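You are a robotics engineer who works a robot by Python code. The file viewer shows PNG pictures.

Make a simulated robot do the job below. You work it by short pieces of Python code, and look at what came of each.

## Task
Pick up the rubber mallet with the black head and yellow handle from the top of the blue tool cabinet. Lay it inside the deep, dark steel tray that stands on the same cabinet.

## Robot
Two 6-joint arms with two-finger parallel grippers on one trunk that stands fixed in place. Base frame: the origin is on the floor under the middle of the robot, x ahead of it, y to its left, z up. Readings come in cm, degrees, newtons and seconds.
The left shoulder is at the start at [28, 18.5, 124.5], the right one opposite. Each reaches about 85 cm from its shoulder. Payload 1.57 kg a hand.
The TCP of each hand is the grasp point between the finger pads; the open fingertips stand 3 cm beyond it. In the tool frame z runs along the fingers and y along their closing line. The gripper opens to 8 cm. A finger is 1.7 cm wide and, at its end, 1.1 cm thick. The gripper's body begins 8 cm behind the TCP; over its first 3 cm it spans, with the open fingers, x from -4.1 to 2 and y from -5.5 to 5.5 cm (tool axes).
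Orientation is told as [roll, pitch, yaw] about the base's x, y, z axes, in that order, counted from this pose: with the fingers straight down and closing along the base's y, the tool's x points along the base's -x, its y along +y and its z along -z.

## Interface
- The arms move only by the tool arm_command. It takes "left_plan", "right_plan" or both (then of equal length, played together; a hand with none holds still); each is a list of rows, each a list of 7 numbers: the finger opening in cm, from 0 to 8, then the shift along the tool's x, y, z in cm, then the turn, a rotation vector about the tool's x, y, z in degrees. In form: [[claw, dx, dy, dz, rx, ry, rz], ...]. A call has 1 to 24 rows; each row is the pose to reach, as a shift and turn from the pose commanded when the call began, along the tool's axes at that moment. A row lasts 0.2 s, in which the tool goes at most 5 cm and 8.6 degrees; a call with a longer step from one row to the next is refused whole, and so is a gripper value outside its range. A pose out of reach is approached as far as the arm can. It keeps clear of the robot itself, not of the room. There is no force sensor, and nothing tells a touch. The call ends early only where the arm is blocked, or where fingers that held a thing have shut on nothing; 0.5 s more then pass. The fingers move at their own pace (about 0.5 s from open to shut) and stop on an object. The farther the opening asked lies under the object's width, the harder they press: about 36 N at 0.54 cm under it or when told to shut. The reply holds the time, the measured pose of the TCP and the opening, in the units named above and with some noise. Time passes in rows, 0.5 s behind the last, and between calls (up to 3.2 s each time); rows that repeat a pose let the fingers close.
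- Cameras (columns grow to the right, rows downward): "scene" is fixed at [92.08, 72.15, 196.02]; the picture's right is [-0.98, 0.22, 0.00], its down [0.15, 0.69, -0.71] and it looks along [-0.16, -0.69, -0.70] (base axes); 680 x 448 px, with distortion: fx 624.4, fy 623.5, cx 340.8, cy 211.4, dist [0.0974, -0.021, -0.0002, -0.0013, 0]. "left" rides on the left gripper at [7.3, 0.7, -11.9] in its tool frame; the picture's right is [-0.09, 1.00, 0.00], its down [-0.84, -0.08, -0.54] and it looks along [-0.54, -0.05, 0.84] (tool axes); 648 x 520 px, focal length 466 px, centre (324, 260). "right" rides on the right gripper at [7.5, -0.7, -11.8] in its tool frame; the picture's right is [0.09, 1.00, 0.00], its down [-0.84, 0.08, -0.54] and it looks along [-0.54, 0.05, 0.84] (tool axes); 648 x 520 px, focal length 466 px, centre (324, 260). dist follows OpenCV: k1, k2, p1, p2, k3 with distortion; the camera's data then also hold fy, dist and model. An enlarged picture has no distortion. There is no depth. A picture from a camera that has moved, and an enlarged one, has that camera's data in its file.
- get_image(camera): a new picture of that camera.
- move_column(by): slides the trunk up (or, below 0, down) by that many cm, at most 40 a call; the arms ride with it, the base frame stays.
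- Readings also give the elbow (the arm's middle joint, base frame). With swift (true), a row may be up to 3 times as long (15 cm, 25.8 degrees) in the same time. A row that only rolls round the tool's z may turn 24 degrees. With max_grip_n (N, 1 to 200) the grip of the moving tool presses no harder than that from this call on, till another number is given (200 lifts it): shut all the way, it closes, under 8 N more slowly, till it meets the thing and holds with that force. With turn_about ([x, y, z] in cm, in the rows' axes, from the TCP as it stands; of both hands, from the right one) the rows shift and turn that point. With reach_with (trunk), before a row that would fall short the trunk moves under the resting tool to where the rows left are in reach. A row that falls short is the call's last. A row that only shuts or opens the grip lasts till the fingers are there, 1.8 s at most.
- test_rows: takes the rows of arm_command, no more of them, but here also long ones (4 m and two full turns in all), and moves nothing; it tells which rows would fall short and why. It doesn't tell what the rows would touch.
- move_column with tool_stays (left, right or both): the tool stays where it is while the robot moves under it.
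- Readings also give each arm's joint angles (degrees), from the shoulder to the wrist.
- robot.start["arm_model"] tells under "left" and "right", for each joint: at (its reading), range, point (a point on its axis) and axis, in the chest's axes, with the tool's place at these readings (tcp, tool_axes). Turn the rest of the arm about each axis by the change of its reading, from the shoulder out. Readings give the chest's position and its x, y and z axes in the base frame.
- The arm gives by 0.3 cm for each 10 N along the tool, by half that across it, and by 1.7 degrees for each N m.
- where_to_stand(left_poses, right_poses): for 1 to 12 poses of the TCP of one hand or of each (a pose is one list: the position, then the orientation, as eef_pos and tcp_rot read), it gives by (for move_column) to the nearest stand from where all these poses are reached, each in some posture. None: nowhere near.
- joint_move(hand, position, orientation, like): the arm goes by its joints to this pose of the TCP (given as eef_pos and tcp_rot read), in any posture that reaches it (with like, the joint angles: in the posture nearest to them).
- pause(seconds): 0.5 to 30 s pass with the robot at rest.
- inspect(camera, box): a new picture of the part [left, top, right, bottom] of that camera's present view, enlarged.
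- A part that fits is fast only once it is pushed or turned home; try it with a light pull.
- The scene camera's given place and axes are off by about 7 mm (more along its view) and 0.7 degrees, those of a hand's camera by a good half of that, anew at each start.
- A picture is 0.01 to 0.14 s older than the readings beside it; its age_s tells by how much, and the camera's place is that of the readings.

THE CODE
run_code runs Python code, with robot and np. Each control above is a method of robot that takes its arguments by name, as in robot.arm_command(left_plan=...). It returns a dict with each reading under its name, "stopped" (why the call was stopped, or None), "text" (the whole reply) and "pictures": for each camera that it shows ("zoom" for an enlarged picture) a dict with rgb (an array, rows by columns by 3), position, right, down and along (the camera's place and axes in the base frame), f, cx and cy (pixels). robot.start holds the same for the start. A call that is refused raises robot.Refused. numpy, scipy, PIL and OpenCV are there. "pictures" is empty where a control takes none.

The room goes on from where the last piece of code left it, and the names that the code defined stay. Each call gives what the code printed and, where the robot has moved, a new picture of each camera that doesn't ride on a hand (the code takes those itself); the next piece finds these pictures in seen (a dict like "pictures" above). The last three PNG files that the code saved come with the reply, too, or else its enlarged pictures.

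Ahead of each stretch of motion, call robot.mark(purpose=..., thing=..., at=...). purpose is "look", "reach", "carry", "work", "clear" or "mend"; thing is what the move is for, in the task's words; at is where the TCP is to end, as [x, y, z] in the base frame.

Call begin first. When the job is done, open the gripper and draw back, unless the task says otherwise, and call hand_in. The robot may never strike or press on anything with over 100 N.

Request:
begin()

```text
The code runs in /workdir/runs/start0.
clock: 0.0
left_eef_pos: [58.96, 15.53, 124.38]
left_tcp_rot: [0.0, 0.0, 0.1]
left_gripper_width: 8.0
left_joint angles: [-5.6, 0.1, 0.0, 117.7, 0.0, 62.2, 5.6]
left_elbow: [31.52, 18.39, 157.29]
right_eef_pos: [49.23, -35.7, 130.09]
right_tcp_rot: [-0.1, -0.1, 0.0]
right_gripper_width: 8.0
right_joint angles: [39.0, -8.8, 0.0, 115.4, 0.0, 73.5, -39.0]
right_elbow: [26.81, -17.44, 157.27]
trunk travel left (down, up): [-84.0, 15.0]
chest position: [28.03, -0.03, 124.35]
chest axes: [[1.0, -0.0004, -0.0001], [0.0004, 1.0, 0.0], [0.0001, 0.0, 1.0]]
at 0 s; pictures: scene
```

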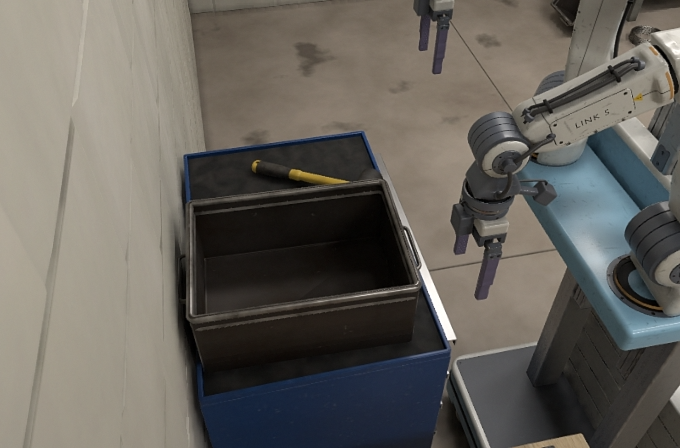

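```python
from PIL import Image
import json
print(robot.start.keys())
print(robot.start['text'])
print(robot.start['arm_model'])
def save(p,name): Image.fromarray(np.asarray(p['rgb']).astype(np.uint8)).save(name)
z=robot.inspect(camera='scene',box=[160,110,470,400]); z0=z['pictures']['zoom']; save(z0,'z0.png')
print({k:v for k,v in z0.items() if k!='rgb'}, z0['rgb'].shape)
l=robot.get_image(camera='left')['pictures']['left']; save(l,'l0.png')
r=robot.get_image(camera='right')['pictures']['right']; save(r,'r0.png')
print({k:v for k,v in l.items() if k!='rgb'})
print({k:v for k,v in r.items() if k!='rgb'})
```

```text
dict_keys(['stopped', 'text', 'clock', 'left_eef_pos', 'left_tcp_rot', 'left_gripper_width', 'left_joint angles', 'left_elbow', 'right_eef_pos', 'right_tcp_rot', 'right_gripper_width', 'right_joint angles', 'right_elbow', 'trunk travel left (down, up)', 'chest position', 'chest axes', 'pictures', 'arm_model'])
clock: 0.0
left_eef_pos: [58.96, 15.53, 124.38]
left_tcp_rot: [0.0, 0.0, 0.1]
left_gripper_width: 8.0
left_joint angles: [-5.6, 0.1, 0.0, 117.7, 0.0, 62.2, 5.6]
left_elbow: [31.52, 18.39, 157.29]
right_eef_pos: [49.23, -35.7, 130.09]
right_tcp_rot: [-0.1, -0.1, 0.0]
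right_gripper_width: 8.0
right_joint angles: [39.0, -8.8, 0.0, 115.4, 0.0, 73.5, -39.0]
right_elbow: [26.81, -17.44, 157.27]
trunk travel left (down, up): [-84.0, 15.0]
chest position: [28.03, -0.03, 124.35]
chest axes: [[1.0, -0.0004, -0.0001], [0.0004, 1.0, 0.0], [0.0001, 0.0, 1.0]]
{'left': {'at': [-5.56, 0.13, 0.0, 117.66, -0.01, 62.22, 5.57], 'range': [[-112.0, 112.0], [-18.0, 155.0], [0.0, 0.0], [2.0, 147.0], [-164.0, 164.0], [-115.0, 115.0], [-172.0, 172.0]], 'point': [[-0.01, 18.5, -9.99], [-0.01, 18.5, 0.01], [0.01, 18.5, 9.87], [3.6, 18.15, 32.86], [13.45, 17.19, 31.66], [30.9, 15.49, 22.42], [30.9, 15.49, 15.42]], 'axis': [[-0.0001, 0.0, 1.0], [0.0969, 0.9953, 0.0], [0.0, 0.0, 0.0], [0.0969, 0.9953, 0.0], [-0.8805, 0.0857, 0.4662], [0.0969, 0.9953, 0.0001], [0.0002, -0.0001, 1.0]], 'slides': [False, False, False, False, False, False, False], 'tcp': [30.9, 15.5, -0.08], 'tool_axes': [[-1.0, -0.0001, 0.0002], [-0.0001, 1.0, 0.0001], [-0.0002, 0.0001, -1.0]]}, 'right': {'at': [39.01, -8.83, 0.0, 115.38, 0.0, 73.45, -38.99], 'range': [[-112.0, 112.0], [-18.0, 155.0], [0.0, 0.0], [2.0, 147.0], [-164.0, 164.0], [-115.0, 115.0], [-172.0, 172.0]], 'point': [[-0.01, -18.5, -9.99], [-0.01, -18.5, 0.01], [-1.19, -17.54, 9.75], [-1.21, -17.53, 33.03], [6.52, -23.79, 33.77], [21.28, -35.75, 28.13], [21.28, -35.75, 21.13]], 'axis': [[0.0001, 0.0, -1.0], [0.6295, 0.777, 0.0], [0.0, 0.0, 0.0], [0.6295, 0.777, 0.0], [0.7449, -0.6034, -0.2848], [0.6295, 0.777, 0.0], [0.0001, -0.0001, -1.0]], 'slides': [False, False, False, False, False, False, False], 'tcp': [21.29, -35.75, 5.63], 'tool_axes': [[-1.0, 0.0004, -0.0001], [0.0004, 1.0, -0.0001], [0.0001, -0.0001, -1.0]]}}
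{'position': array([ 92.08,  72.15, 196.02]), 'right': array([-0.9757,  0.2193,  0.    ]), 'down': array([ 0.1542,  0.6859, -0.7112]), 'along': array([-0.156 , -0.6938, -0.703 ]), 'f': 972.1, 'cx': 379.1, 'cy': 157.5, 'age_s': 0.028} (449, 680, 3)
{'position': array([ 51.66,  16.11, 136.37]), 'right': array([ 9.170e-02,  9.958e-01, -9.000e-04]), 'down': array([ 0.8373, -0.0766,  0.5414]), 'along': array([ 0.5391, -0.0503, -0.8408]), 'f': 465.8, 'cx': 324.0, 'cy': 260.0, 'age_s': 0.037}
{'position': array([ 41.83, -36.34, 141.96]), 'right': array([-0.0932,  0.9956,  0.0012]), 'down': array([0.8367, 0.0776, 0.5421]), 'along': array([ 0.5398,  0.0514, -0.8402]), 'f': 465.8, 'cx': 324.0, 'cy': 260.0, 'age_s': 0.037}
at 0 s; pictures: z0.png, l0.png, r0.png
```

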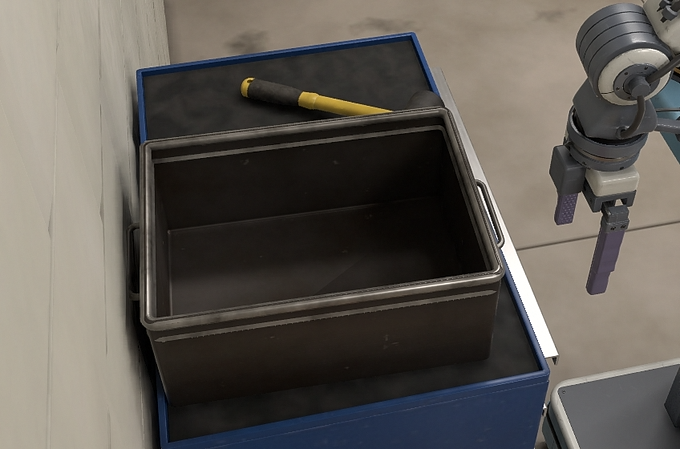

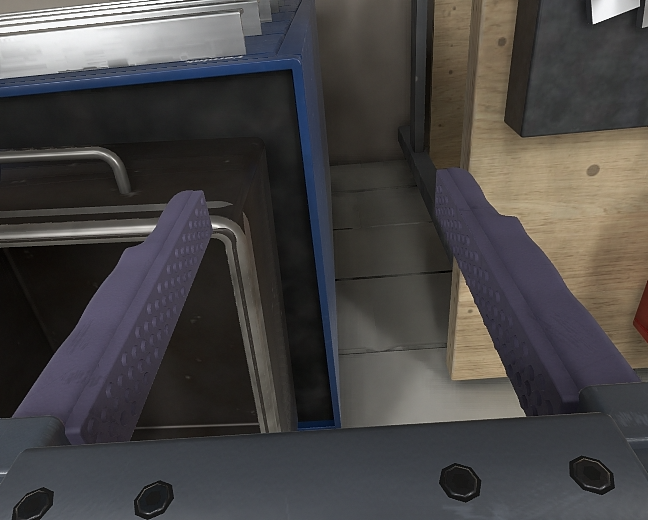

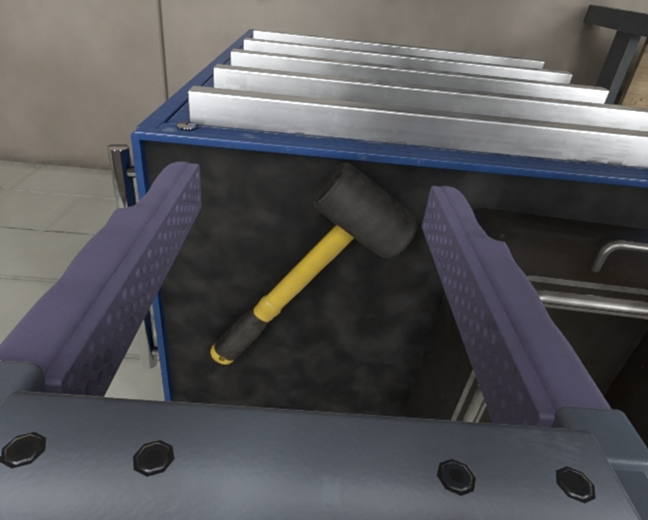

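```python
import cv2
s0=robot.get_image(camera='scene')['pictures']['scene']
print({k:v for k,v in s0.items() if k!='rgb'})
def ray(p,u,v):
    if 'dist' in p:
        K=np.array([[p['f'],0,p['cx']],[0,p.get('fy',p['f']),p['cy']],[0,0,1]])
        x,y=cv2.undistortPoints(np.array([[[u,v]]],float),K,np.array(p['dist']))[0,0]
    else:
        x=(u-p['cx'])/p['f']; y=(v-p['cy'])/p['f']
    d=x*np.array(p['right'])+y*np.array(p['down'])+np.array(p['along'])
    return np.array(p['position'],float), d/np.linalg.norm(d)
def onz(p,u,v,z):
    o,d=ray(p,u,v); return o+d*(z-o[2])/d[2]
def tri(*obs):
    A=np.zeros((3,3));b=np.zeros(3);R=[]
    for p,u,v in obs:
        o,d=ray(p,u,v);M=np.eye(3)-np.outer(d,d);A+=M;b+=M@o;R.append((o,M))
    X=np.linalg.solve(A,b)
    return X,[float(np.linalg.norm(M@(X-o))) for o,M in R]
def proj(p,X):
    d=np.array(X,float)-np.array(p['position'])
    x,y,z=d@np.array(p['right']),d@np.array(p['down']),d@np.array(p['along'])
    x/=z;y/=z
    if 'dist' in p:
        k1,k2,p1,p2,k3=p['dist'];r2=x*x+y*y;f=1+k1*r2+k2*r2*r2+k3*r2**3
        x,y=x*f+2*p1*x*y+p2*(r2+2*x*x),y*f+p1*(r2+2*y*y)+2*p2*x*y
    return np.array([p['cx']+p['f']*x,p['cy']+p.get('fy',p['f'])*y])
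za=robot.inspect(camera='scene',box=[235,115,405,227])['pictures']['zoom']; save(za,'za.png')
zb=robot.inspect(camera='right',box=[110,110,460,390])['pictures']['zoom']; save(zb,'zb.png')
zc=robot.inspect(camera='scene',box=[320,200,490,380])['pictures']['zoom']; save(zc,'zc.png')
for q in (za,zb,zc): print({k:v for k,v in q.items() if k!='rgb'},q['rgb'].shape)
```

```text
{'position': array([ 92.08,  72.15, 196.02]), 'right': array([-0.9757,  0.2193,  0.    ]), 'down': array([ 0.1542,  0.6859, -0.7112]), 'along': array([-0.156 , -0.6938, -0.703 ]), 'f': 624.4, 'cx': 340.8, 'cy': 211.4, 'fy': 623.5, 'dist': array([ 0.0974, -0.021 , -0.0002, -0.0013,  0.    ]), 'model': 'radial', 'age_s': 0.028}
{'position': array([ 92.08,  72.15, 196.02]), 'right': array([-0.9757,  0.2193,  0.    ]), 'down': array([ 0.1542,  0.6859, -0.7112]), 'along': array([-0.156 , -0.6938, -0.703 ]), 'f': 2503.7, 'cx': 422.7, 'cy': 386.3, 'age_s': 0.028} (449, 680, 3)
{'position': array([ 41.83, -36.34, 141.96]), 'right': array([-0.0932,  0.9956,  0.0012]), 'down': array([0.8367, 0.0776, 0.5421]), 'along': array([ 0.5398,  0.0514, -0.8402]), 'f': 862.4, 'cx': 396.2, 'cy': 278.5, 'age_s': 0.037} (520, 648, 3)
{'position': array([ 92.08,  72.15, 196.02]), 'right': array([-0.9757,  0.2193,  0.    ]), 'down': array([ 0.1542,  0.6859, -0.7112]), 'along': array([-0.156 , -0.6938, -0.703 ]), 'f': 1566.1, 'cx': 179.8, 'cy': 28.4, 'age_s': 0.028} (449, 680, 3)
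at 0 s; pictures: za.png, zb.png, zc.png
```

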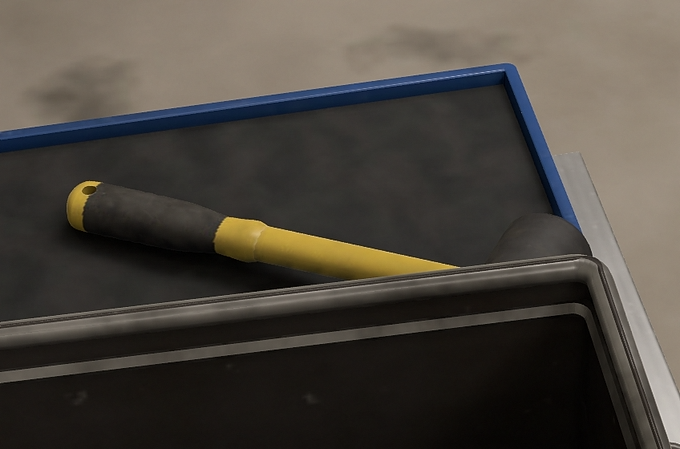

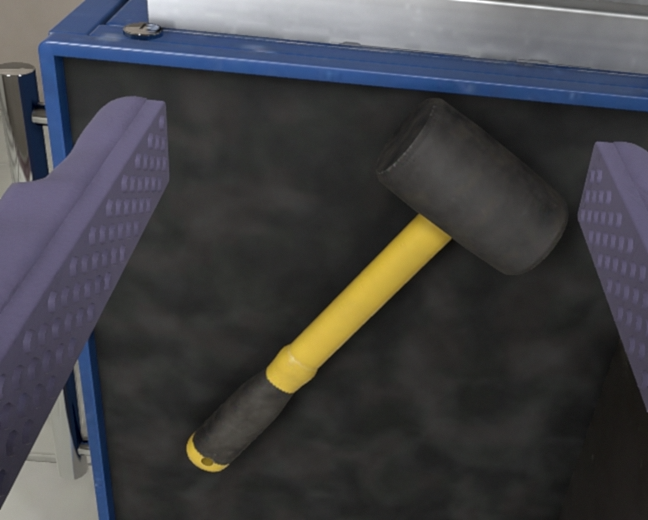

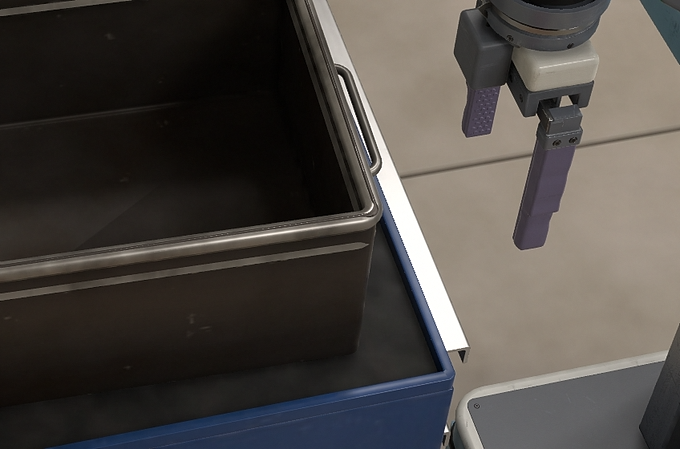

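```python
np.set_printoptions(precision=2,suppress=True)
print('hole',tri((za,89,190),(zb,207,462)))
print('grip/collar',tri((za,219,233),(zb,279,384)))
print('collar ring',tri((za,258,240),(zb,298,360)))
print('cab corner near right',tri((za,511,67),(zb,44,45)))
print('cab corner near left',tri((zc,451,375),(l,298,59)))
print('tray corner near left',tri((zc,375,214),(l,238,226)))
print('tray bottom near left',tri((zc,355,352),(l,263,140)))
for n,(u,v) in dict(far_r=(184,155),far_l=(200,398),near_l=(450,351),near_r=(363,132)).items():
    print(n,[onz(s0,u,v,z) for z in (85,90,95)])
```

```text
hole (array([ 86.36, -45.39,  98.15]), [0.0622083726428808, 0.06220837264284105])
grip/collar (array([ 79.29, -40.54,  97.53]), [0.11471075480501042, 0.11471075480500181])
collar ring (array([ 77.13, -39.35,  97.57]), [0.10442658662797068, 0.10442658662795178])
cab corner near right (array([ 57.96, -53.62,  96.5 ]), [0.04659584298614036, 0.04659584298613647])
cab corner near left (array([58.18, 13.37, 95.7 ]), [0.019540772824591487, 0.019540772824599793])
tray corner near left (array([ 64.41,   9.77, 112.06]), [0.027298190344384687, 0.0272981903443784])
tray bottom near left (array([64.55,  9.53, 95.4 ]), [0.18125745758585102, 0.1812574575858543])
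far_r [array([104.81, -68.55,  85.  ]), array([104.24, -62.21,  90.  ]), array([103.66, -55.88,  95.  ])]
far_l [array([105.03,   6.49,  85.  ]), array([104.44,   9.45,  90.  ]), array([103.86,  12.41,  95.  ])]
near_l [array([54.53,  7.28, 85.  ]), array([56.22, 10.2 , 90.  ]), array([57.91, 13.12, 95.  ])]
near_r [array([ 53.97, -67.98,  85.  ]), array([ 55.69, -61.67,  90.  ]), array([ 57.41, -55.36,  95.  ])]
at 0 s; pictures: none, as the robot has not moved
```

```python
for n,(u,v) in dict(fr=(143,144),fl=(145,325),nl=(503,274),nr=(446,109)).items():
    print('rim',n,onz(z0,u,v,112.2))
for n,(u,v) in dict(in_fr=(168,229),in_nr=(437,197),out_fl=(168,405),out_nl=(489,358)).items():
    print('bottom',n,onz(z0,u,v,95.2))
zd=robot.inspect(camera='right',box=[290,140,440,280])['pictures']['zoom']; save(zd,'zd.png')
ze=robot.inspect(camera='right',box=[398,180,648,430])['pictures']['zoom']
def bright(p,name,g=0.5):
    a=(np.asarray(p['rgb'])/255.)**g*255; Image.fromarray(a.astype(np.uint8)).save(name)
bright(zd,'zd.png',0.6);bright(ze,'ze.png');bright(z0,'z0b.png')
```

```text
rim fr [101.61 -19.34 112.2 ]
rim fl [102.8    8.34 112.2 ]
rim nl [ 64.23  10.09 112.2 ]
rim nr [ 63.09 -17.37 112.2 ]
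bottom in_fr [101.05 -20.08  95.2 ]
bottom in_nr [ 63.45 -17.78  95.2 ]
bottom out_fl [102.93   7.51  95.2 ]
bottom out_nl [64.26  9.55 95.2 ]
at 0 s; pictures: zd.png, ze.png, z0b.png
```

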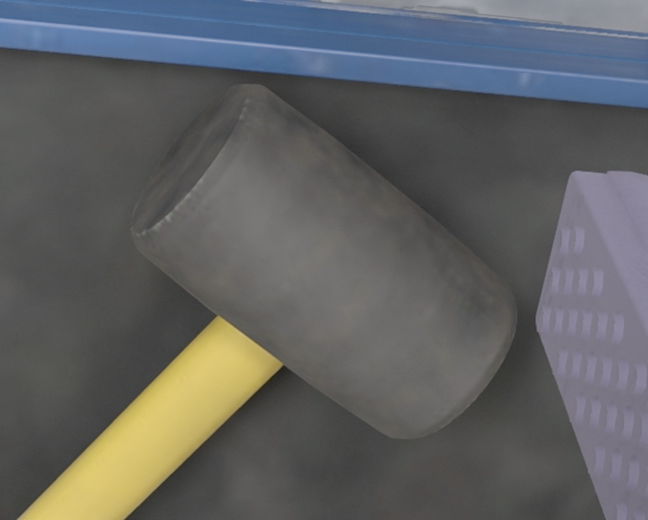

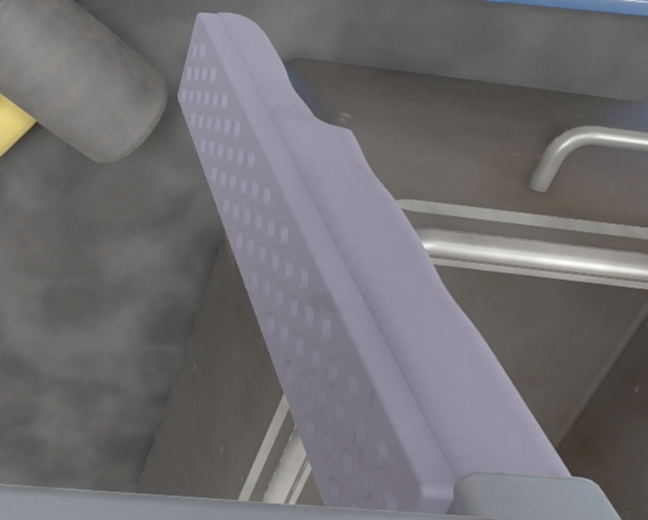

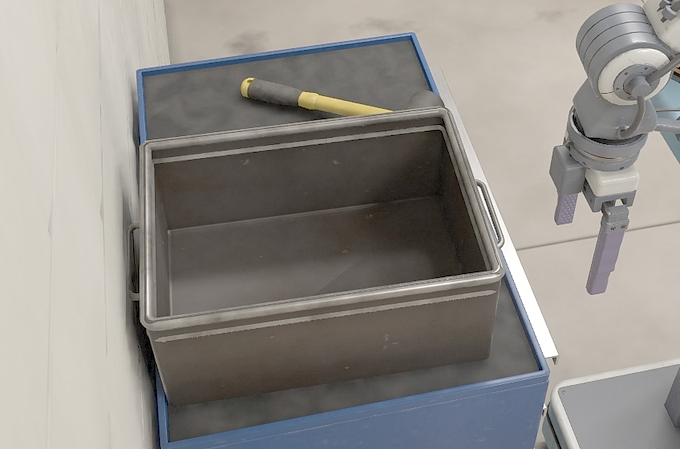

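```python
for z in (97.5,98,98.5):
    print('z',z)
    P={n:onz(zd,u,v,z) for n,(u,v) in dict(a=(255,84),b=(132,240),c=(400,438),d=(512,298),h1=(219,316),h2=(283,366),h3=(18,519),h4=(125,519)).items()}
    for n in P: print(n,P[n])
    print('diam',np.linalg.norm(P['a']-P['b']),np.linalg.norm(P['c']-P['d']),'len',np.linalg.norm(P['a']-P['d']),np.linalg.norm(P['b']-P['c']),'handle',np.linalg.norm(P['h1']-P['h2']))
    print('centre',(P['a']+P['b']+P['c']+P['d'])/4,(P['h1']+P['h2'])/2)
# handle axis by plane intersection
def plane(p,a,b):
    o,d1=ray(p,*a);_,d2=ray(p,*b);n=np.cross(d1,d2);return o,n/np.linalg.norm(n)
def yellow(p):
    a=np.asarray(p['rgb']).astype(float);return (a[...,0]-a[...,2]>40)&(a[...,1]-a[...,2]>30)&(a[...,2]<0.6*a[...,0])
m=yellow(za)
for u in (270,300,330,350,370):
    vs=np.where(m[:,u])[0];print(u,vs.min(),vs.max())
m=yellow(zb)
for v in (245,260,290,320,335):
    us=np.where(m[v])[0];print(v,us.min(),us.max())
```

```text
z 97.5
a [ 58.63 -32.46  97.5 ]
b [ 63.57 -35.39  97.5 ]
c [ 69.47 -26.71  97.5 ]
d [ 64.41 -24.27  97.5 ]
h1 [ 65.78 -32.67  97.5 ]
h2 [ 67.28 -30.59  97.5 ]
h3 [ 73.57 -38.18  97.5 ]
h4 [ 73.26 -34.83  97.5 ]
diam 5.741024667167498 5.623259169073795 len 10.023667220174048 10.492244874741866 handle 2.5605249832249646
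centre [ 64.02 -29.71  97.5 ] [ 66.53 -31.63  97.5 ]
z 98
a [ 58.45 -32.51  98.  ]
b [ 63.33 -35.4   98.  ]
c [ 69.16 -26.82  98.  ]
d [ 64.15 -24.41  98.  ]
h1 [ 65.51 -32.71  98.  ]
h2 [ 67.   -30.66  98.  ]
h3 [ 73.21 -38.16  98.  ]
h4 [ 72.91 -34.84  98.  ]
diam 5.676460737037414 5.560019637257831 len 9.910940418327748 10.374248418660644 handle 2.5317291557033132
centre [ 63.77 -29.78  98.  ] [ 66.25 -31.68  98.  ]
z 98.5
a [ 58.26 -32.55  98.5 ]
b [ 63.09 -35.41  98.5 ]
c [ 68.85 -26.93  98.5 ]
d [ 63.9  -24.54  98.5 ]
h1 [ 65.24 -32.75  98.5 ]
h2 [ 66.71 -30.72  98.5 ]
h3 [ 72.86 -38.14  98.5 ]
h4 [ 72.55 -34.86  98.5 ]
diam 5.611896806907327 5.496780105441907 len 9.798213616481428 10.256251962579435 handle 2.5029333281816646
centre [ 63.52 -29.86  98.5 ] [ 65.98 -31.73  98.5 ]
270 226 260
300 233 267
330 239 273
350 243 275
370 248 277
245 387 444
260 372 428
290 343 398
320 313 367
335 299 351
at 0 s; pictures: none, as the robot has not moved
```

```python
o1,n1=plane(za,(270,243),(330,256))
o1,n1=plane(za,(76,205),(330,256))
for (u,v) in [(435,225),(415.5,245),(400,260),(370.5,290),(340,320),(325,335),(279,384),(206,455)]:
    o,d=ray(zb,u,v);t=(o1-o)@n1/(d@n1);print((u,v),o+t*d)
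# mat height: inner corner of rim
print(tri((za,503,84),(zb,63,58)))
# handle width in scene
print(34*np.cos(np.radians(12))/2503.7*np.linalg.norm(np.array([75,-38,97.5])-za['position']))
print('end',onz(zb,197,465,97))
zf=robot.inspect(camera='scene',box=[240,140,320,193])['pictures']['zoom']; bright(zf,'zf.png',0.7)
zg=robot.inspect(camera='scene',box=[310,145,400,204])['pictures']['zoom']; bright(zg,'zg.png',0.7)
zh=robot.inspect(camera='right',box=[190,270,310,380])['pictures']['zoom']; bright(zh,'zh.png',0.7)
```

```text
(435, 225) [ 65.93 -31.79  98.42]
(415.5, 245) [ 67.43 -32.76  98.32]
(400, 260) [ 68.62 -33.56  98.2 ]
(370.5, 290) [ 71.04 -35.14  98.02]
(340, 320) [ 73.62 -36.87  97.79]
(325, 335) [ 74.97 -37.75  97.69]
(279, 384) [ 79.51 -40.62  97.42]
(206, 455) [ 87.19 -45.78  96.73]
(array([ 58.74, -52.86,  95.89]), [0.1294147739468657, 0.12941477394685616])
1.9760637223059274
end [ 87.97 -46.4   97.  ]
at 0 s; pictures: zf.png, zg.png, zh.png
```

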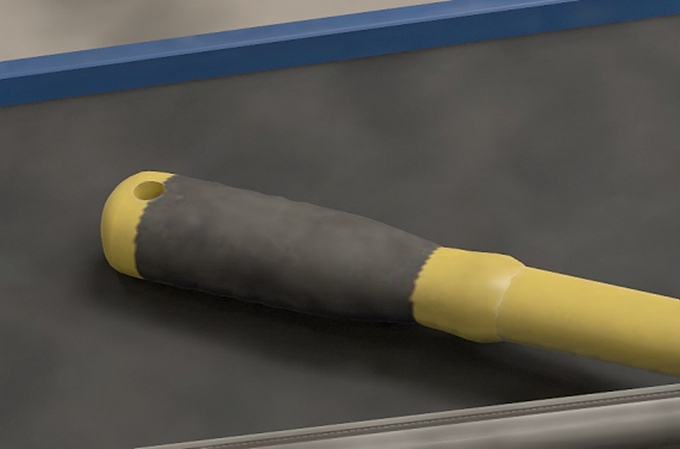

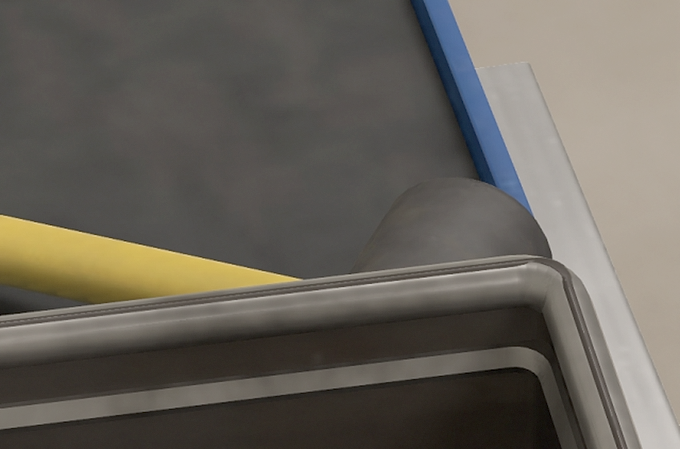

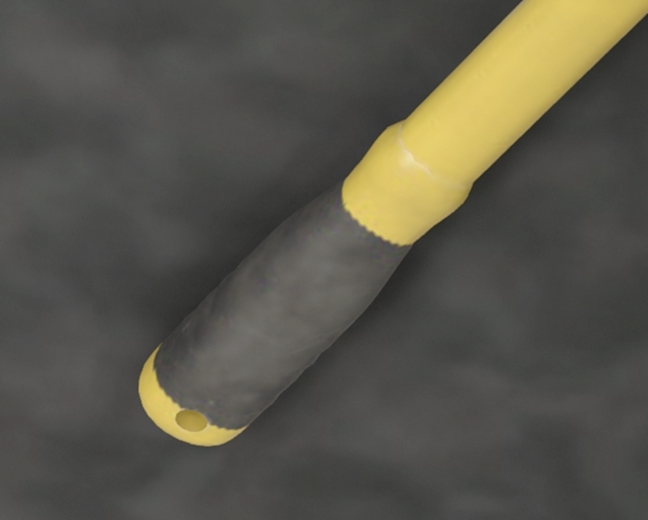

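```python
zi=robot.inspect(camera='scene',box=[420,150,600,310])['pictures']['zoom']
zj=robot.inspect(camera='scene',box=[380,0,500,80])['pictures']['zoom']
def overlay(p,pts,name,g=0.7,lines=()):
    a=((np.asarray(p['rgb'])/255.)**g*255).astype(np.uint8).copy()
    for X in pts:
        u,v=proj(p,X);cv2.circle(a,(int(round(u)),int(round(v))),2,(255,0,0),-1)
    for L in lines:
        cv2.polylines(a,[np.round([proj(p,X) for X in L]).astype(np.int32)],True,(0,255,0),1)
    Image.fromarray(a).save(name)
def tips(T): return [np.array(T)+[sx*.85,y,-3] for sx in(-1,1) for y in(-5.1,-4,4,5.1)]
TL=np.array([58.94,15.5,124.33]);TR=np.array([49.3,-35.74,130.03])
overlay(zi,tips(TL)+[l['position']],'zi.png');overlay(zj,tips(TR),'zj.png');overlay(r,tips(TR),'r0o.png')
```

```text
at 0 s; pictures: zi.png, zj.png, r0o.png
```

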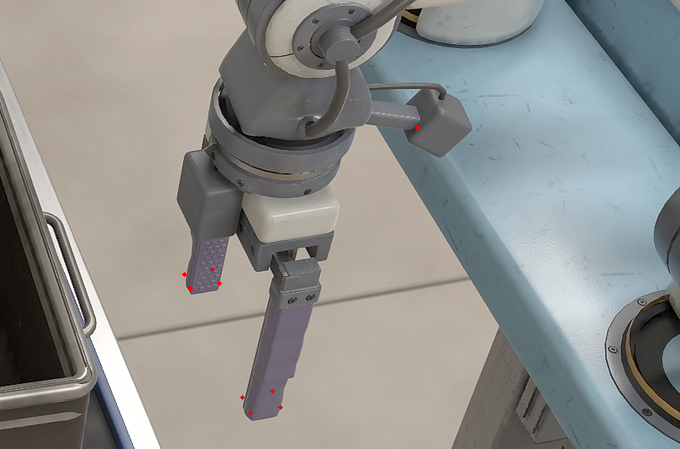

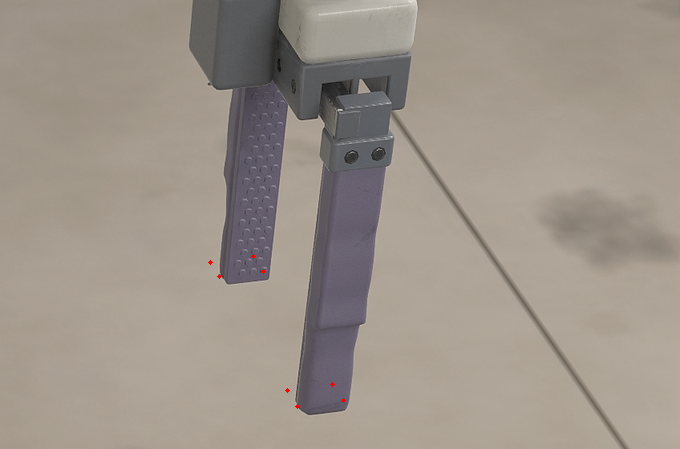

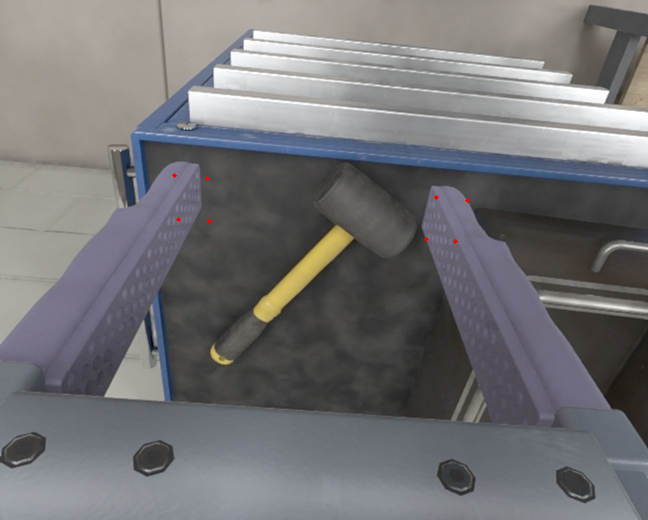

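```python
from scipy.optimize import least_squares
from scipy.spatial.transform import Rotation as Rot
def adj(p,c):
    R=np.array([p['right'],p['down'],p['along']]).T
    R2=R@Rot.from_rotvec(np.radians(c[3:])).as_matrix()
    q=dict(p);q['position']=np.array(p['position'])+R@c[:3];q['right'],q['down'],q['along']=R2.T;return q
known=[('s',zi,TL+[0,-4,-3],(204,292.5),2),('s',zi,TL+[0,4.9,-3],(262,417),3),
('s',zj,TR+[0,-4,-3],(247.5,282),2),('s',zj,TR+[0,4.9,-3],(324,412),3),
('r',r,TR+[0,-4,-3],(199.5,184.5),2.5),('r',r,TR+[0,4,-3],(427,206),2.5),
('l',l,TL+[0,-4,-3],(207.5,211),2.5),('l',l,TL+[0,4,-3],(436,189),2.5)]
free={'hole':[('s',za,(89,190)),('r',zb,(207,462))],
'cnr':[('s',za,(511,67)),('r',zb,(46,45))],
'cnr_in':[('s',za,(506,71)),('r',zb,(55,55))],
'cnl':[('s',zc,(451,375)),('l',l,(298,60))],
'cnl_in':[('s',zc,(444,372)),('l',l,(294,67))],
'tnl':[('s',zc,(375,214)),('l',l,(238,226))]}
names=list(free);X0=[tri(*[(p,*uv) for _,p,uv in free[n]])[0] for n in names]
def res(x):
    C={'s':x[:6],'r':x[6:12],'l':x[12:18]};X=dict(zip(names,x[18:].reshape(-1,3)))
    e=list(C['s']/[.5,.5,.9,.5,.5,.5])+list(C['r']/.28)+list(C['l']/.28)
    for c,p,P,uv,s in known:e+=list((proj(adj(p,C[c]),P)-uv)/s)
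    for n in names:
        for c,p,uv in free[n]:e+=list((proj(adj(p,C[c]),X[n])-uv)/2.5)
    e.append((X['cnr'][2]-X['cnl'][2])/.15);e.append((X['cnr_in'][2]-X['cnl_in'][2])/.15)
    return np.array(e)
sol=least_squares(res,np.r_[np.zeros(18),np.ravel(X0)]);x=sol.x
print(sol.cost,x[:6],x[6:12],x[12:18]);print(dict(zip(names,x[18:].reshape(-1,3))))
Cs,Cr,Cl=x[:6],x[6:12],x[12:18]
o1,n1=plane(adj(za,Cs),(76,205),(330,256))
for (u,v) in [(435,225),(415.5,245),(400,260),(370.5,290),(325,335),(206,455)]:
    o,d=ray(adj(zb,Cr),u,v);t=(o1-o)@n1/(d@n1);print((u,v),o+t*d)
print('mat',tri((adj(za,Cs),503,84),(adj(zb,Cr),63,58)))
print('tray bottom near left',tri((adj(zc,Cs),355,352),(adj(l,Cl),263,140)))
for n,(u,v) in dict(fr=(143,144),fl=(145,325),nl=(503,274),nr=(446,109),ifr=(152,149),ifl=(156,316),inl=(490,270),inr=(441,115)).items():
    print('rim',n,onz(adj(z0,Cs),u,v,x[-1]))
```

```text
6.383151102465189 [ 0.13 -0.22  0.29  0.03 -0.04 -0.42] [ 0.19  0.45  0.19  0.    0.06 -0.07] [ 0.16  0.1   0.17 -0.12  0.06  0.1 ]
{'hole': array([ 86.39, -44.98,  98.65]), 'cnr': array([ 58.24, -53.05,  97.26]), 'cnr_in': array([ 58.69, -52.6 ,  97.34]), 'cnl': array([58.29, 13.71, 97.23]), 'cnl_in': array([58.75, 13.37, 97.32]), 'tnl': array([ 64.33,  10.03, 112.75])}
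(435, 225) [ 66.08 -31.57  99.05]
(415.5, 245) [ 67.57 -32.53  98.94]
(400, 260) [ 68.74 -33.31  98.82]
(370.5, 290) [ 71.15 -34.87  98.62]
(325, 335) [ 75.06 -37.45  98.26]
(206, 455) [ 87.24 -45.39  97.23]
mat (array([ 59.  , -52.37,  96.66]), [0.10227272557507976, 0.10227272557507686])
tray bottom near left (array([64.49,  9.87, 96.54]), [0.1016712835596182, 0.10167128355961182])
rim fr [101.45 -18.8  112.75]
rim fl [102.47   8.66 112.75]
rim nl [ 64.15  10.03 112.75]
rim nr [ 63.18 -17.25 112.75]
rim ifr [100.41 -17.67 112.75]
rim ifl [101.29   7.74 112.75]
rim inl [ 65.37   9.2  112.75]
rim inr [ 64.1  -16.28 112.75]
at 0 s; pictures: none, as the robot has not moved
```

```python
from scipy.spatial.transform import Slerp
from scipy.interpolate import CubicSpline
R0=np.diag([-1.,1,-1])
def Rrpy(rpy): return Rot.from_euler('xyz',rpy,degrees=True).as_matrix()@R0
cmd={'p':np.array([49.27,-35.72,130.05]),'R':Rrpy([0,0,0])}
def rows_for(poses,c=None):
    c=c or cmd
    return [[float(g)]+[float(v) for v in c['R'].T@(np.array(p)-c['p'])]+[float(v) for v in Rot.from_matrix(c['R'].T@R).as_rotvec(degrees=True)] for g,p,R in poses]
def go(poses,**kw):
    out=robot.arm_command(right_plan=rows_for(poses),**kw)
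    if not out['stopped']: cmd['p']=np.array(poses[-1][1],float);cmd['R']=poses[-1][2]
    print(out['stopped'],out['right_eef_pos'],out['right_tcp_rot'],out['right_gripper_width'],out['right_joint angles'],'aim',poses[-1][1])
    return out
def bez(P,t):
    P=[np.array(p,float) for p in P]
    while len(P)>1:P=[a+(b-a)*t for a,b in zip(P[:-1],P[1:])]
    return P[0]
def path(ctrl,Ra,Rb,ga,gb,n):
    ts=np.linspace(0,1,400);pts=np.array([bez(ctrl,t) for t in ts]);s=np.r_[0,np.cumsum(np.linalg.norm(np.diff(pts,axis=0),axis=1))];s/=s[-1]
    sl=Slerp([0,1],Rot.from_matrix([Ra,Rb]));out=[]
    for i in range(1,n+1):
        e=i/n;e=e*e*(3-2*e)
        out.append((ga+(gb-ga)*e,bez(ctrl,np.interp(e,s,ts)),sl(e).as_matrix()))
    return out
Rg=Rrpy([0,10,-33.2]);print(Rg)
G=np.array([68.7,-33.25,100.0]);pre=G-9*Rg[:,2]
P1=path([cmd['p'],cmd['p']+[13,0.5,-2],pre-8*Rg[:,2],pre],cmd['R'],Rg,8,8,12)
print(np.array([p for _,p,_ in P1]))
Rp=Rrpy([0,10,-26])
print(robot.test_rows(right_plan=rows_for(P1+[(8,G,Rg),(8,G+[0,0,21],Rg),(8,[76,-1,121],Rp),(8,[76,-1,100],Rp),(8,[76,-1,125],Rp)]))['text'])
```

```text
[[-0.82  0.55 -0.15]
 [ 0.54  0.84  0.1 ]
 [ 0.17  0.   -0.98]]
[[ 49.9  -35.7  129.95]
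 [ 51.62 -35.63 129.58]
 [ 54.16 -35.53 128.81]
 [ 57.22 -35.4  127.5 ]
 [ 60.47 -35.26 125.57]
 [ 63.58 -35.1  123.05]
 [ 66.27 -34.92 120.09]
 [ 68.3  -34.72 116.92]
 [ 69.56 -34.51 113.84]
 [ 70.07 -34.32 111.24]
 [ 70.08 -34.17 109.49]
 [ 70.01 -34.11 108.86]]
every row is in reach
at 0 s; pictures: scene
```

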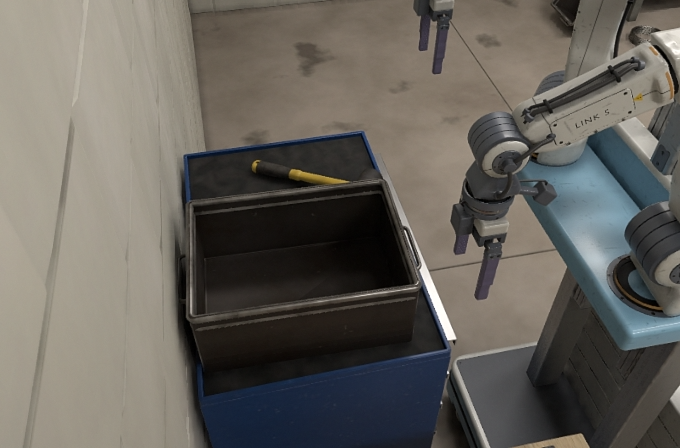

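```python
robot.mark(purpose='reach',thing='rubber mallet',at=[float(v) for v in G])
out=go(P1)
r1=robot.get_image(camera='right')['pictures']['right']
overlay(adj(r1,Cr),[[66.08,-31.57,99.05],[68.74,-33.31,98.82],[75.06,-37.45,98.26],[86.39,-44.98,98.65]],'r1.png')
```

```text
None [70.02, -34.23, 108.78] [0.0, 10.0, -33.2] 8.0 [21.5, 40.6, 0.0, 89.5, 2.2, 59.7, 10.5] aim [ 70.01 -34.11 108.86]
at 3 s; pictures: scene, r1.png
```

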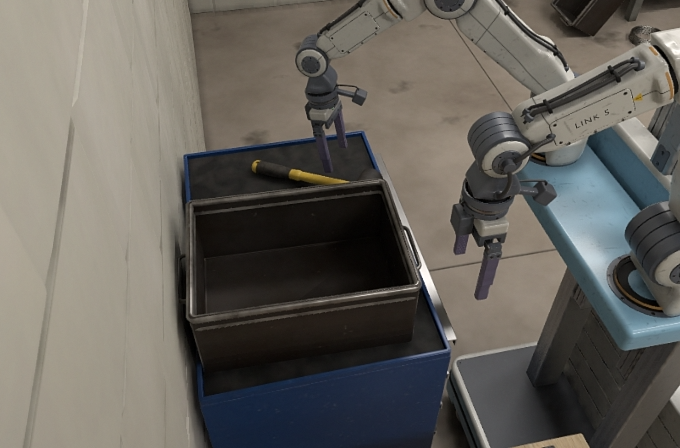

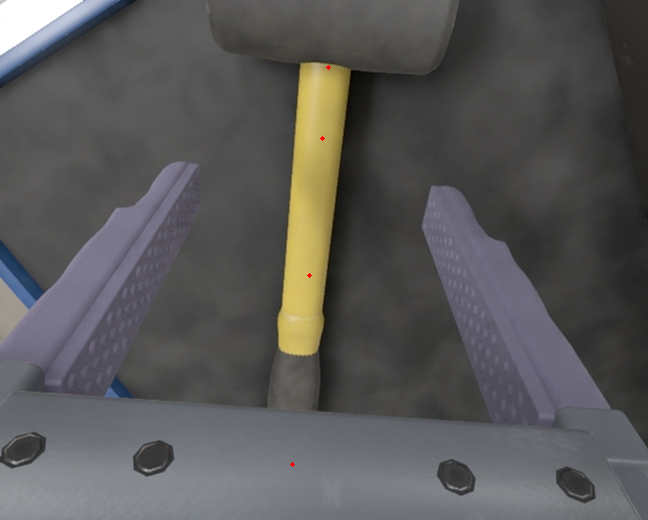

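```python
A=lambda p:adj(p,Cr)
print('collar top',tri((A(r1),298,355),(A(zh),369,229)), tri((A(r1),298,355),(A(zh),369,229),(adj(zf,Cs),431,256)))
print('junction',tri((A(r1),325.5,65),(A(zd),251,341)))
m=yellow(r1)
for v in (75,100,140,200,260,300):
    us=np.where(m[v])[0];a=onz(A(r1),us.min()-.5,v,98.8);b=onz(A(r1),us.max()+.5,v,98.8)
    o2,n2=plane(A(zb),(415.5,245),(325,335));o,d=ray(A(r1),(us.min()+us.max())/2,v)
    print(v,us.min(),us.max(),(a+b)/2,round(np.linalg.norm(a-b),2),o+d*((o2-o)@n2/(d@n2)),o+d*((o1-o)@n1/(d@n1)))
# mat edge at the front rim
o2,n2=plane(A(zb),(63,58),(640,110))
for uv in [(2,86),(130,1)]:
    o,d=ray(A(r1),*uv);print(o+d*((o2-o)@n2/(d@n2)))
zk=robot.inspect(camera='scene',box=[280,110,400,190])['pictures']['zoom']
T=np.array(out['right_eef_pos'])
overlay(adj(zk,Cs),[T+Rg@[sx*.85,y,3] for sx in(-1,1) for y in(-5.1,-4,4,5.1)],'zk.png')
```

```text
collar top (array([ 78.91, -40.3 ,  99.02]), [0.01797888578254369, 0.01797888578255969]) (array([ 79.01, -40.32,  98.82]), [0.0423031594192081, 0.06776257123961489, 0.0850949319453085])
junction (array([ 65.93, -31.6 ,  99.48]), [0.031795903024587444, 0.03179590302459413])
75 299 349 [ 66.28 -31.87  98.8 ] 2.34 [ 66.27 -31.88  99.48] [ 66.28 -31.88  98.89]
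100 297 346 [ 67.19 -32.49  98.8 ] 2.34 [ 67.15 -32.48  99.43] [ 67.19 -32.49  98.8 ]
140 294 341 [ 68.72 -33.52  98.8 ] 2.32 [ 68.64 -33.49  99.36] [ 68.74 -33.53  98.63]
200 290 334 [ 71.21 -35.18  98.8 ] 2.29 [ 71.12 -35.13  99.17] [ 71.31 -35.24  98.39]
260 285 327 [ 73.96 -37.05  98.8 ] 2.3 [ 73.88 -37.    99.02] [ 74.22 -37.21  98.08]
300 282 322 [ 75.97 -38.41  98.8 ] 2.28 [ 75.92 -38.37  98.91] [ 76.39 -38.67  97.86]
[ 59.16 -46.47  96.46]
[ 59.13 -38.47  96.51]
at 3 s; pictures: zk.png
```

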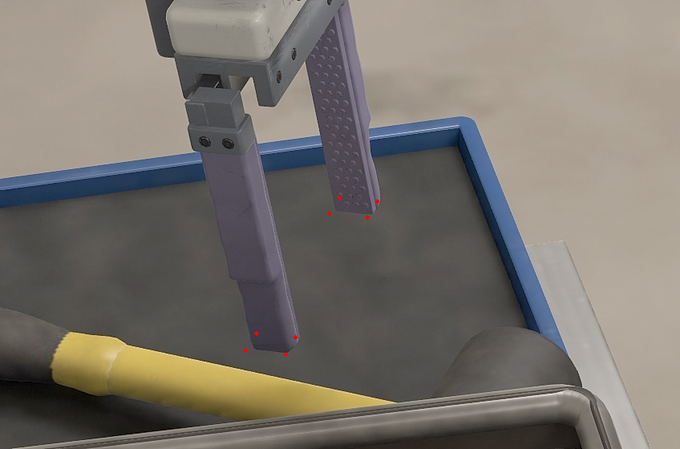

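```python
G=np.array([68.35,-33.15,100.25])
robot.mark(purpose='reach',thing='rubber mallet',at=[float(v) for v in G])
P2=path([cmd['p'],G],Rg,Rg,8,5,6)+[(0,G,Rg)]
out=go(P2)
r2=robot.get_image(camera='right')['pictures']['right'];bright(r2,'r2.png',.7)
zk2=robot.inspect(camera='scene',box=[235,115,405,227])['pictures']['zoom'];bright(zk2,'zk2.png',.7)
```

```text
None [68.42, -33.17, 100.28] [-0.2, 10.1, -33.4] 2.25 [21.0, 48.0, 0.0, 95.8, 2.9, 46.1, 10.1] aim [ 68.35 -33.15 100.25]
at 5 s; pictures: scene, r2.png, zk2.png
```

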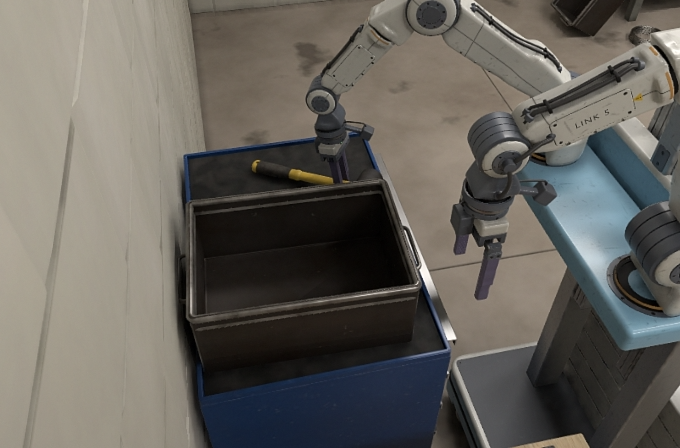

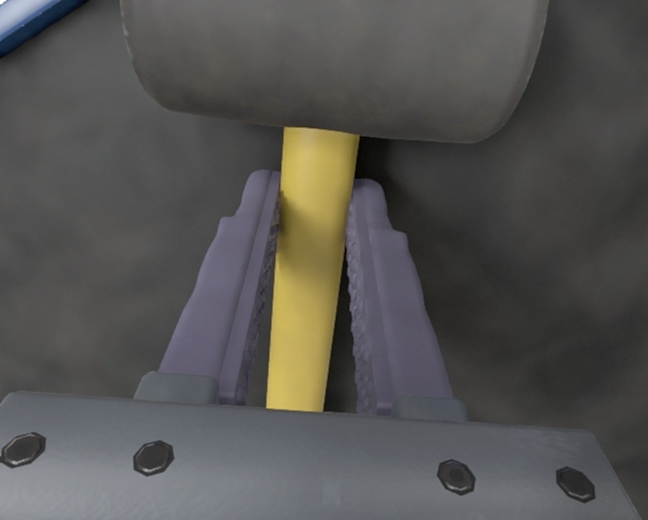

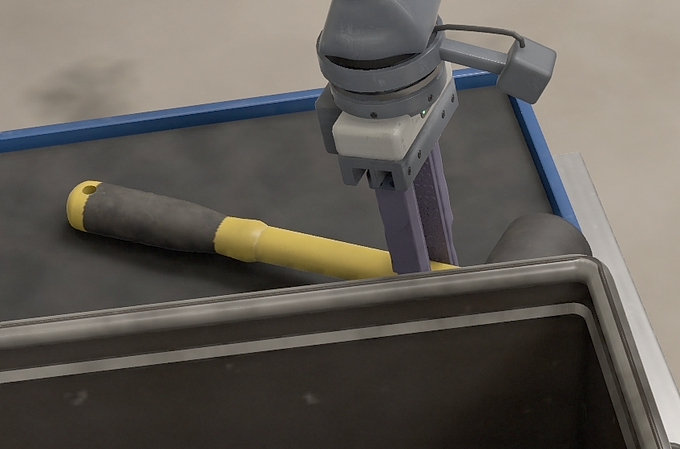

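```python
Tg=np.array(out['right_eef_pos'])
u=np.array([np.cos(np.radians(-33.6)),np.sin(np.radians(-33.6)),0]);w=np.array([-u[1],u[0],0])
hc=np.array([63.55,-30.0,99.3]);he=np.array([88.1,-46.25,97.7])
outline=[hc+a*2.8*u+b*5.5*w for a,b in[(-1,-1),(-1,1),(1,1)]]+[he+1.4*w,he-1.4*w,hc+2.8*u-5.5*w]
loc=np.array([Rg.T@(p-Tg) for p in outline])
tc=np.array([82.8,-4.25,0]);Rt=Rot.from_euler('z',-2.3,degrees=True).as_matrix()
for yaw in(-33.2,-30,-27,-24,-20,-10,-2):
    R=Rrpy([0,10,yaw]);q=(Rt.T@R@loc.T).T;lo,hi=q.min(0),q.max(0)
    print(yaw,(np.array([36.2,25.5,0])-(hi-lo))[:2]/2,(tc-Rt@((lo+hi)/2))[:2])
```

```text
-33.2 [2.52 1.45] [77.55 -1.86]
-30 [2.24 2.14] [77.23 -2.27]
-27 [2.03 2.81] [76.94 -2.66]
-24 [1.86 3.51] [76.67 -3.05]
-20 [1.7  4.49] [76.33 -3.58]
-10 [1.65 6.91] [75.63 -4.73]
-2 [1.97 7.25] [75.3 -3.9]
at 5 s; pictures: none, as the robot has not moved
```

```python
Rp=Rrpy([0,10,-28.5]);PL=np.array([77.1,-2.5,100.5]);H=np.array([77.1,-2.5,119.5])
P3=path([G,G+[0,0,16],G+[0.5,-2,28],H+[-1,-8,8],H+[0,0,5],H],Rg,Rp,0,0,22)
rim=np.array([[101.9,-19.2,113],[102.9,9.1,113],[63.7,10.5,113],[62.7,-17.7,113]])
wall=np.array([a+(b-a)*t-[0,0,h] for a,b in zip(rim,np.roll(rim,1,0)) for t in np.linspace(0,1,60) for h in range(0,17)])
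body=np.array([Rg.T@(p-Tg) for p in [hc+a*2.8*u+b*5.5*w-[0,0,2.8] for a in(-1,0,1) for b in np.linspace(-1,1,7)]+[hc+(he-hc)*t+b*1.4*w-[0,0,1.5] for t in np.linspace(0,1,20) for b in(-1,1)]])
cl=[np.linalg.norm((p+body@R.T)[:,None]-wall[None],axis=2).min() for _,p,R in P3]
pp=np.array([p for _,p,_ in P3]);st=np.linalg.norm(np.diff(pp,axis=0),axis=1).max()
print(np.c_[pp,cl],st)
t=robot.test_rows(right_plan=rows_for(P3))['text'];print(t)
if min(cl)>3 and st<5 and 'every row' in t:
    robot.mark(purpose='carry',thing='rubber mallet',at=[float(v) for v in PL])
    out=go(P3)
    r3=robot.get_image(camera='right')['pictures']['right'];bright(r3,'r3.png',.6)
    z3=robot.inspect(camera='scene',box=[160,130,460,370])['pictures']['zoom']
    T=np.array(out['right_eef_pos']);overlay(adj(z3,Cs),T+loc@Rp.T,'z3.png',.6)
    l3=robot.get_image(camera='left')['pictures']['left'];bright(l3,'l3.png',.6)
```

```text
[[ 68.35 -33.15 100.56   6.1 ]
 [ 68.35 -33.15 101.46   6.12]
 [ 68.36 -33.16 102.88   6.13]
 [ 68.38 -33.17 104.77   6.14]
 [ 68.43 -33.13 107.07   6.12]
 [ 68.54 -32.97 109.72   5.97]
 [ 68.75 -32.55 112.63   5.56]
 [ 69.12 -31.67 115.66   4.7 ]
 [ 69.69 -30.13 118.57   3.64]
 [ 70.46 -27.86 121.06   4.37]
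 [ 71.36 -25.01 122.93   6.16]
 [ 72.31 -21.85 124.16   7.39]
 [ 73.24 -18.58 124.87   8.09]
 [ 74.12 -15.35 125.13   8.38]
 [ 74.92 -12.28 125.04   8.36]
 [ 75.62  -9.45 124.65   7.63]
 [ 76.21  -6.95 123.97   6.95]
 [ 76.65  -4.9  123.04   6.1 ]
 [ 76.94  -3.44 121.88   5.58]
 [ 77.07  -2.7  120.68   5.12]
 [ 77.1   -2.51 119.81   4.58]
 [ 77.1   -2.5  119.5    4.39]] 3.525567501861465
every row is in reach
None [77.26, -2.55, 119.53] [-0.2, 9.8, -28.8] 2.25 [-15.1, 43.9, 0.0, 60.8, 6.8, 82.7, 42.6] aim [ 77.1  -2.5 119.5]
at 10 s; pictures: scene, r3.png, z3.png, l3.png
```

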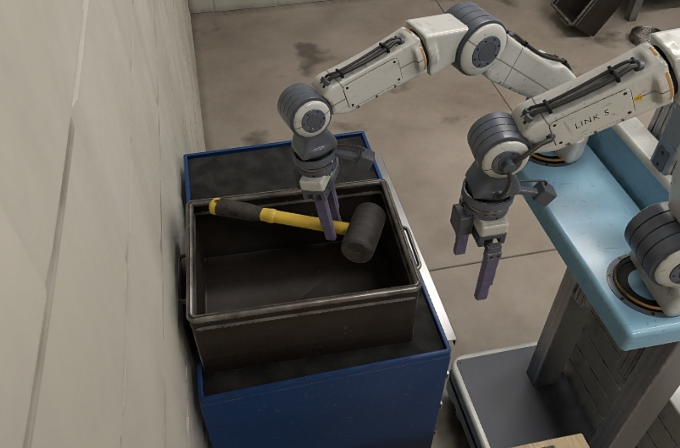

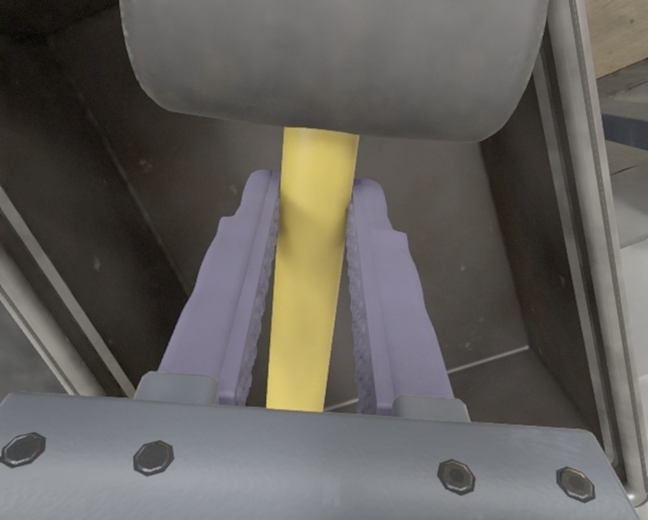

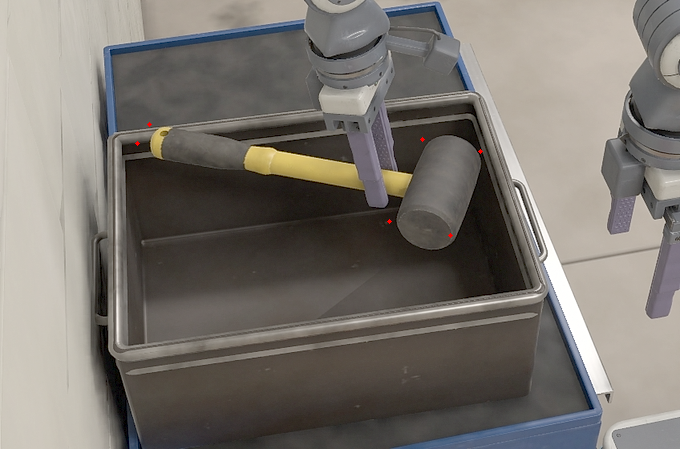

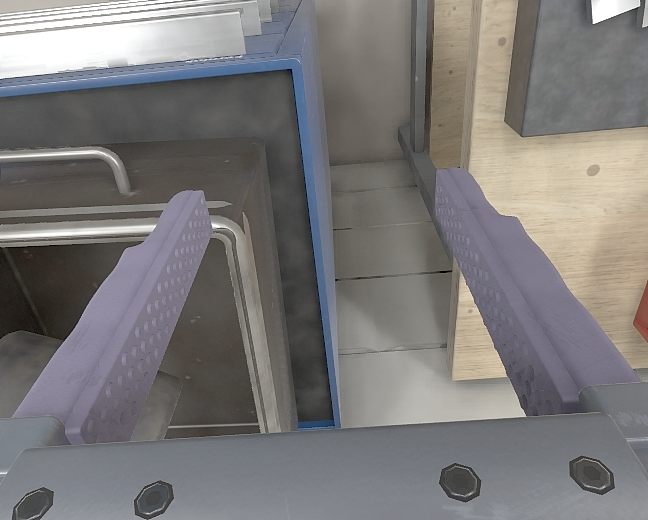

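```python
Rm=Rrpy(out['right_tcp_rot']);Rgm=Rrpy([-0.2,10.1,-33.4])
for X in ([86.39,-44.98,98.65],[79.01,-40.32,98.82]):
    Y=T+Rm@Rgm.T@(np.array(X)-Tg);print(Y,proj(adj(z3,Cs),Y))
print('hole seen',onz(adj(z3,Cs),163,133,118))
for z in (96.3,96.8):
    print(z,'floor corners',onz(A(r3),49,38,z),onz(A(r3),528,347,z),onz(A(r3),481,145,z),onz(A(r3),328,407,z),onz(A(r3),188,288,z))
    print('  scene',onz(adj(z3,Cs),143,241,z),onz(adj(z3,Cs),350,212,z))
print('rim left inner',onz(A(r3),549,30,113),onz(A(r3),618,450,113),'rim right inner',onz(A(r3),2,245,113),onz(A(r3),100,388,113))
o2,n2=plane(adj(z3,Cs),(143,241),(350,212))
for uv in[(49,38),(188,288)]:
    o,d=ray(A(r3),*uv);print(o+d*((o2-o)@n2/(d@n2)))
z4=robot.inspect(camera='scene',box=[195,170,395,300])['pictures']['zoom']
overlay(adj(z4,Cs),[T+Rm@Rgm.T@(np.array(X)-Tg) for X in ([86.39,-44.98,98.65],[79.01,-40.32,98.82])],'z4.png',.5)
```

```text
[ 96.13 -12.88 118.01] [161.49 130.7 ]
[ 88.4   -8.83 118.14] [246.62 146.81]
hole seen [ 96.01 -12.54 118.  ]
96.3 floor corners [ 63.77 -16.83  96.3 ] [102.46   7.75  96.3 ] [82.97  8.84 96.3 ] [101.29 -11.81  96.3 ] [ 84.57 -17.74  96.3 ]
  scene [100.68 -18.82  96.3 ] [ 77.13 -18.28  96.3 ]
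96.8 floor corners [ 63.9 -16.6  96.8] [102.05   7.64  96.8 ] [82.83  8.71 96.8 ] [100.89 -11.65  96.8 ] [ 84.41 -17.5   96.8 ]
  scene [100.63 -18.36  96.8 ] [ 77.21 -17.83  96.8 ]
rim left inner [ 75.11   8.13 113.  ] [ 97.39   6.97 113.  ] rim right inner [ 73.91 -16.15 113.  ] [ 82.21 -16.63 113.  ]
[ 64.41 -15.66  98.87]
[ 84.03 -16.95  97.93]
at 10 s; pictures: z4.png
```

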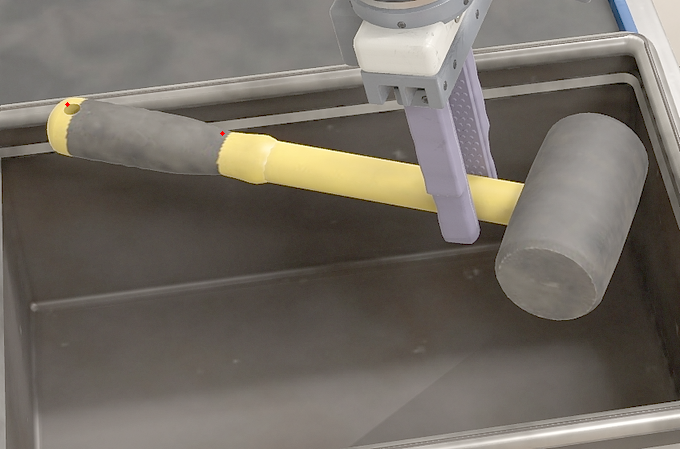

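```python
PL=np.array([77.1,-2.65,100.45])
robot.mark(purpose='carry',thing='rubber mallet',at=[float(v) for v in PL])
P4=path([H,PL],Rp,Rp,0,0,13)
out=go(P4)
r4=robot.get_image(camera='right')['pictures']['right'];bright(r4,'r4.png',.5)
z5=robot.inspect(camera='scene',box=[195,200,395,330])['pictures']['zoom']
T=np.array(out['right_eef_pos']);Rm=Rrpy(out['right_tcp_rot'])
overlay(adj(z5,Cs),[T+Rm@Rgm.T@(np.array(X)-Tg) for X in ([86.39,-44.98,98.65],[79.01,-40.32,98.82])],'z5.png',.5)
```

```text
None [77.17, -2.73, 100.73] [-0.1, 10.1, -28.8] 2.25 [-14.9, 58.3, 0.0, 71.4, 8.1, 58.0, 38.9] aim [ 77.1   -2.65 100.45]
at 13 s; pictures: scene, r4.png, z5.png
```

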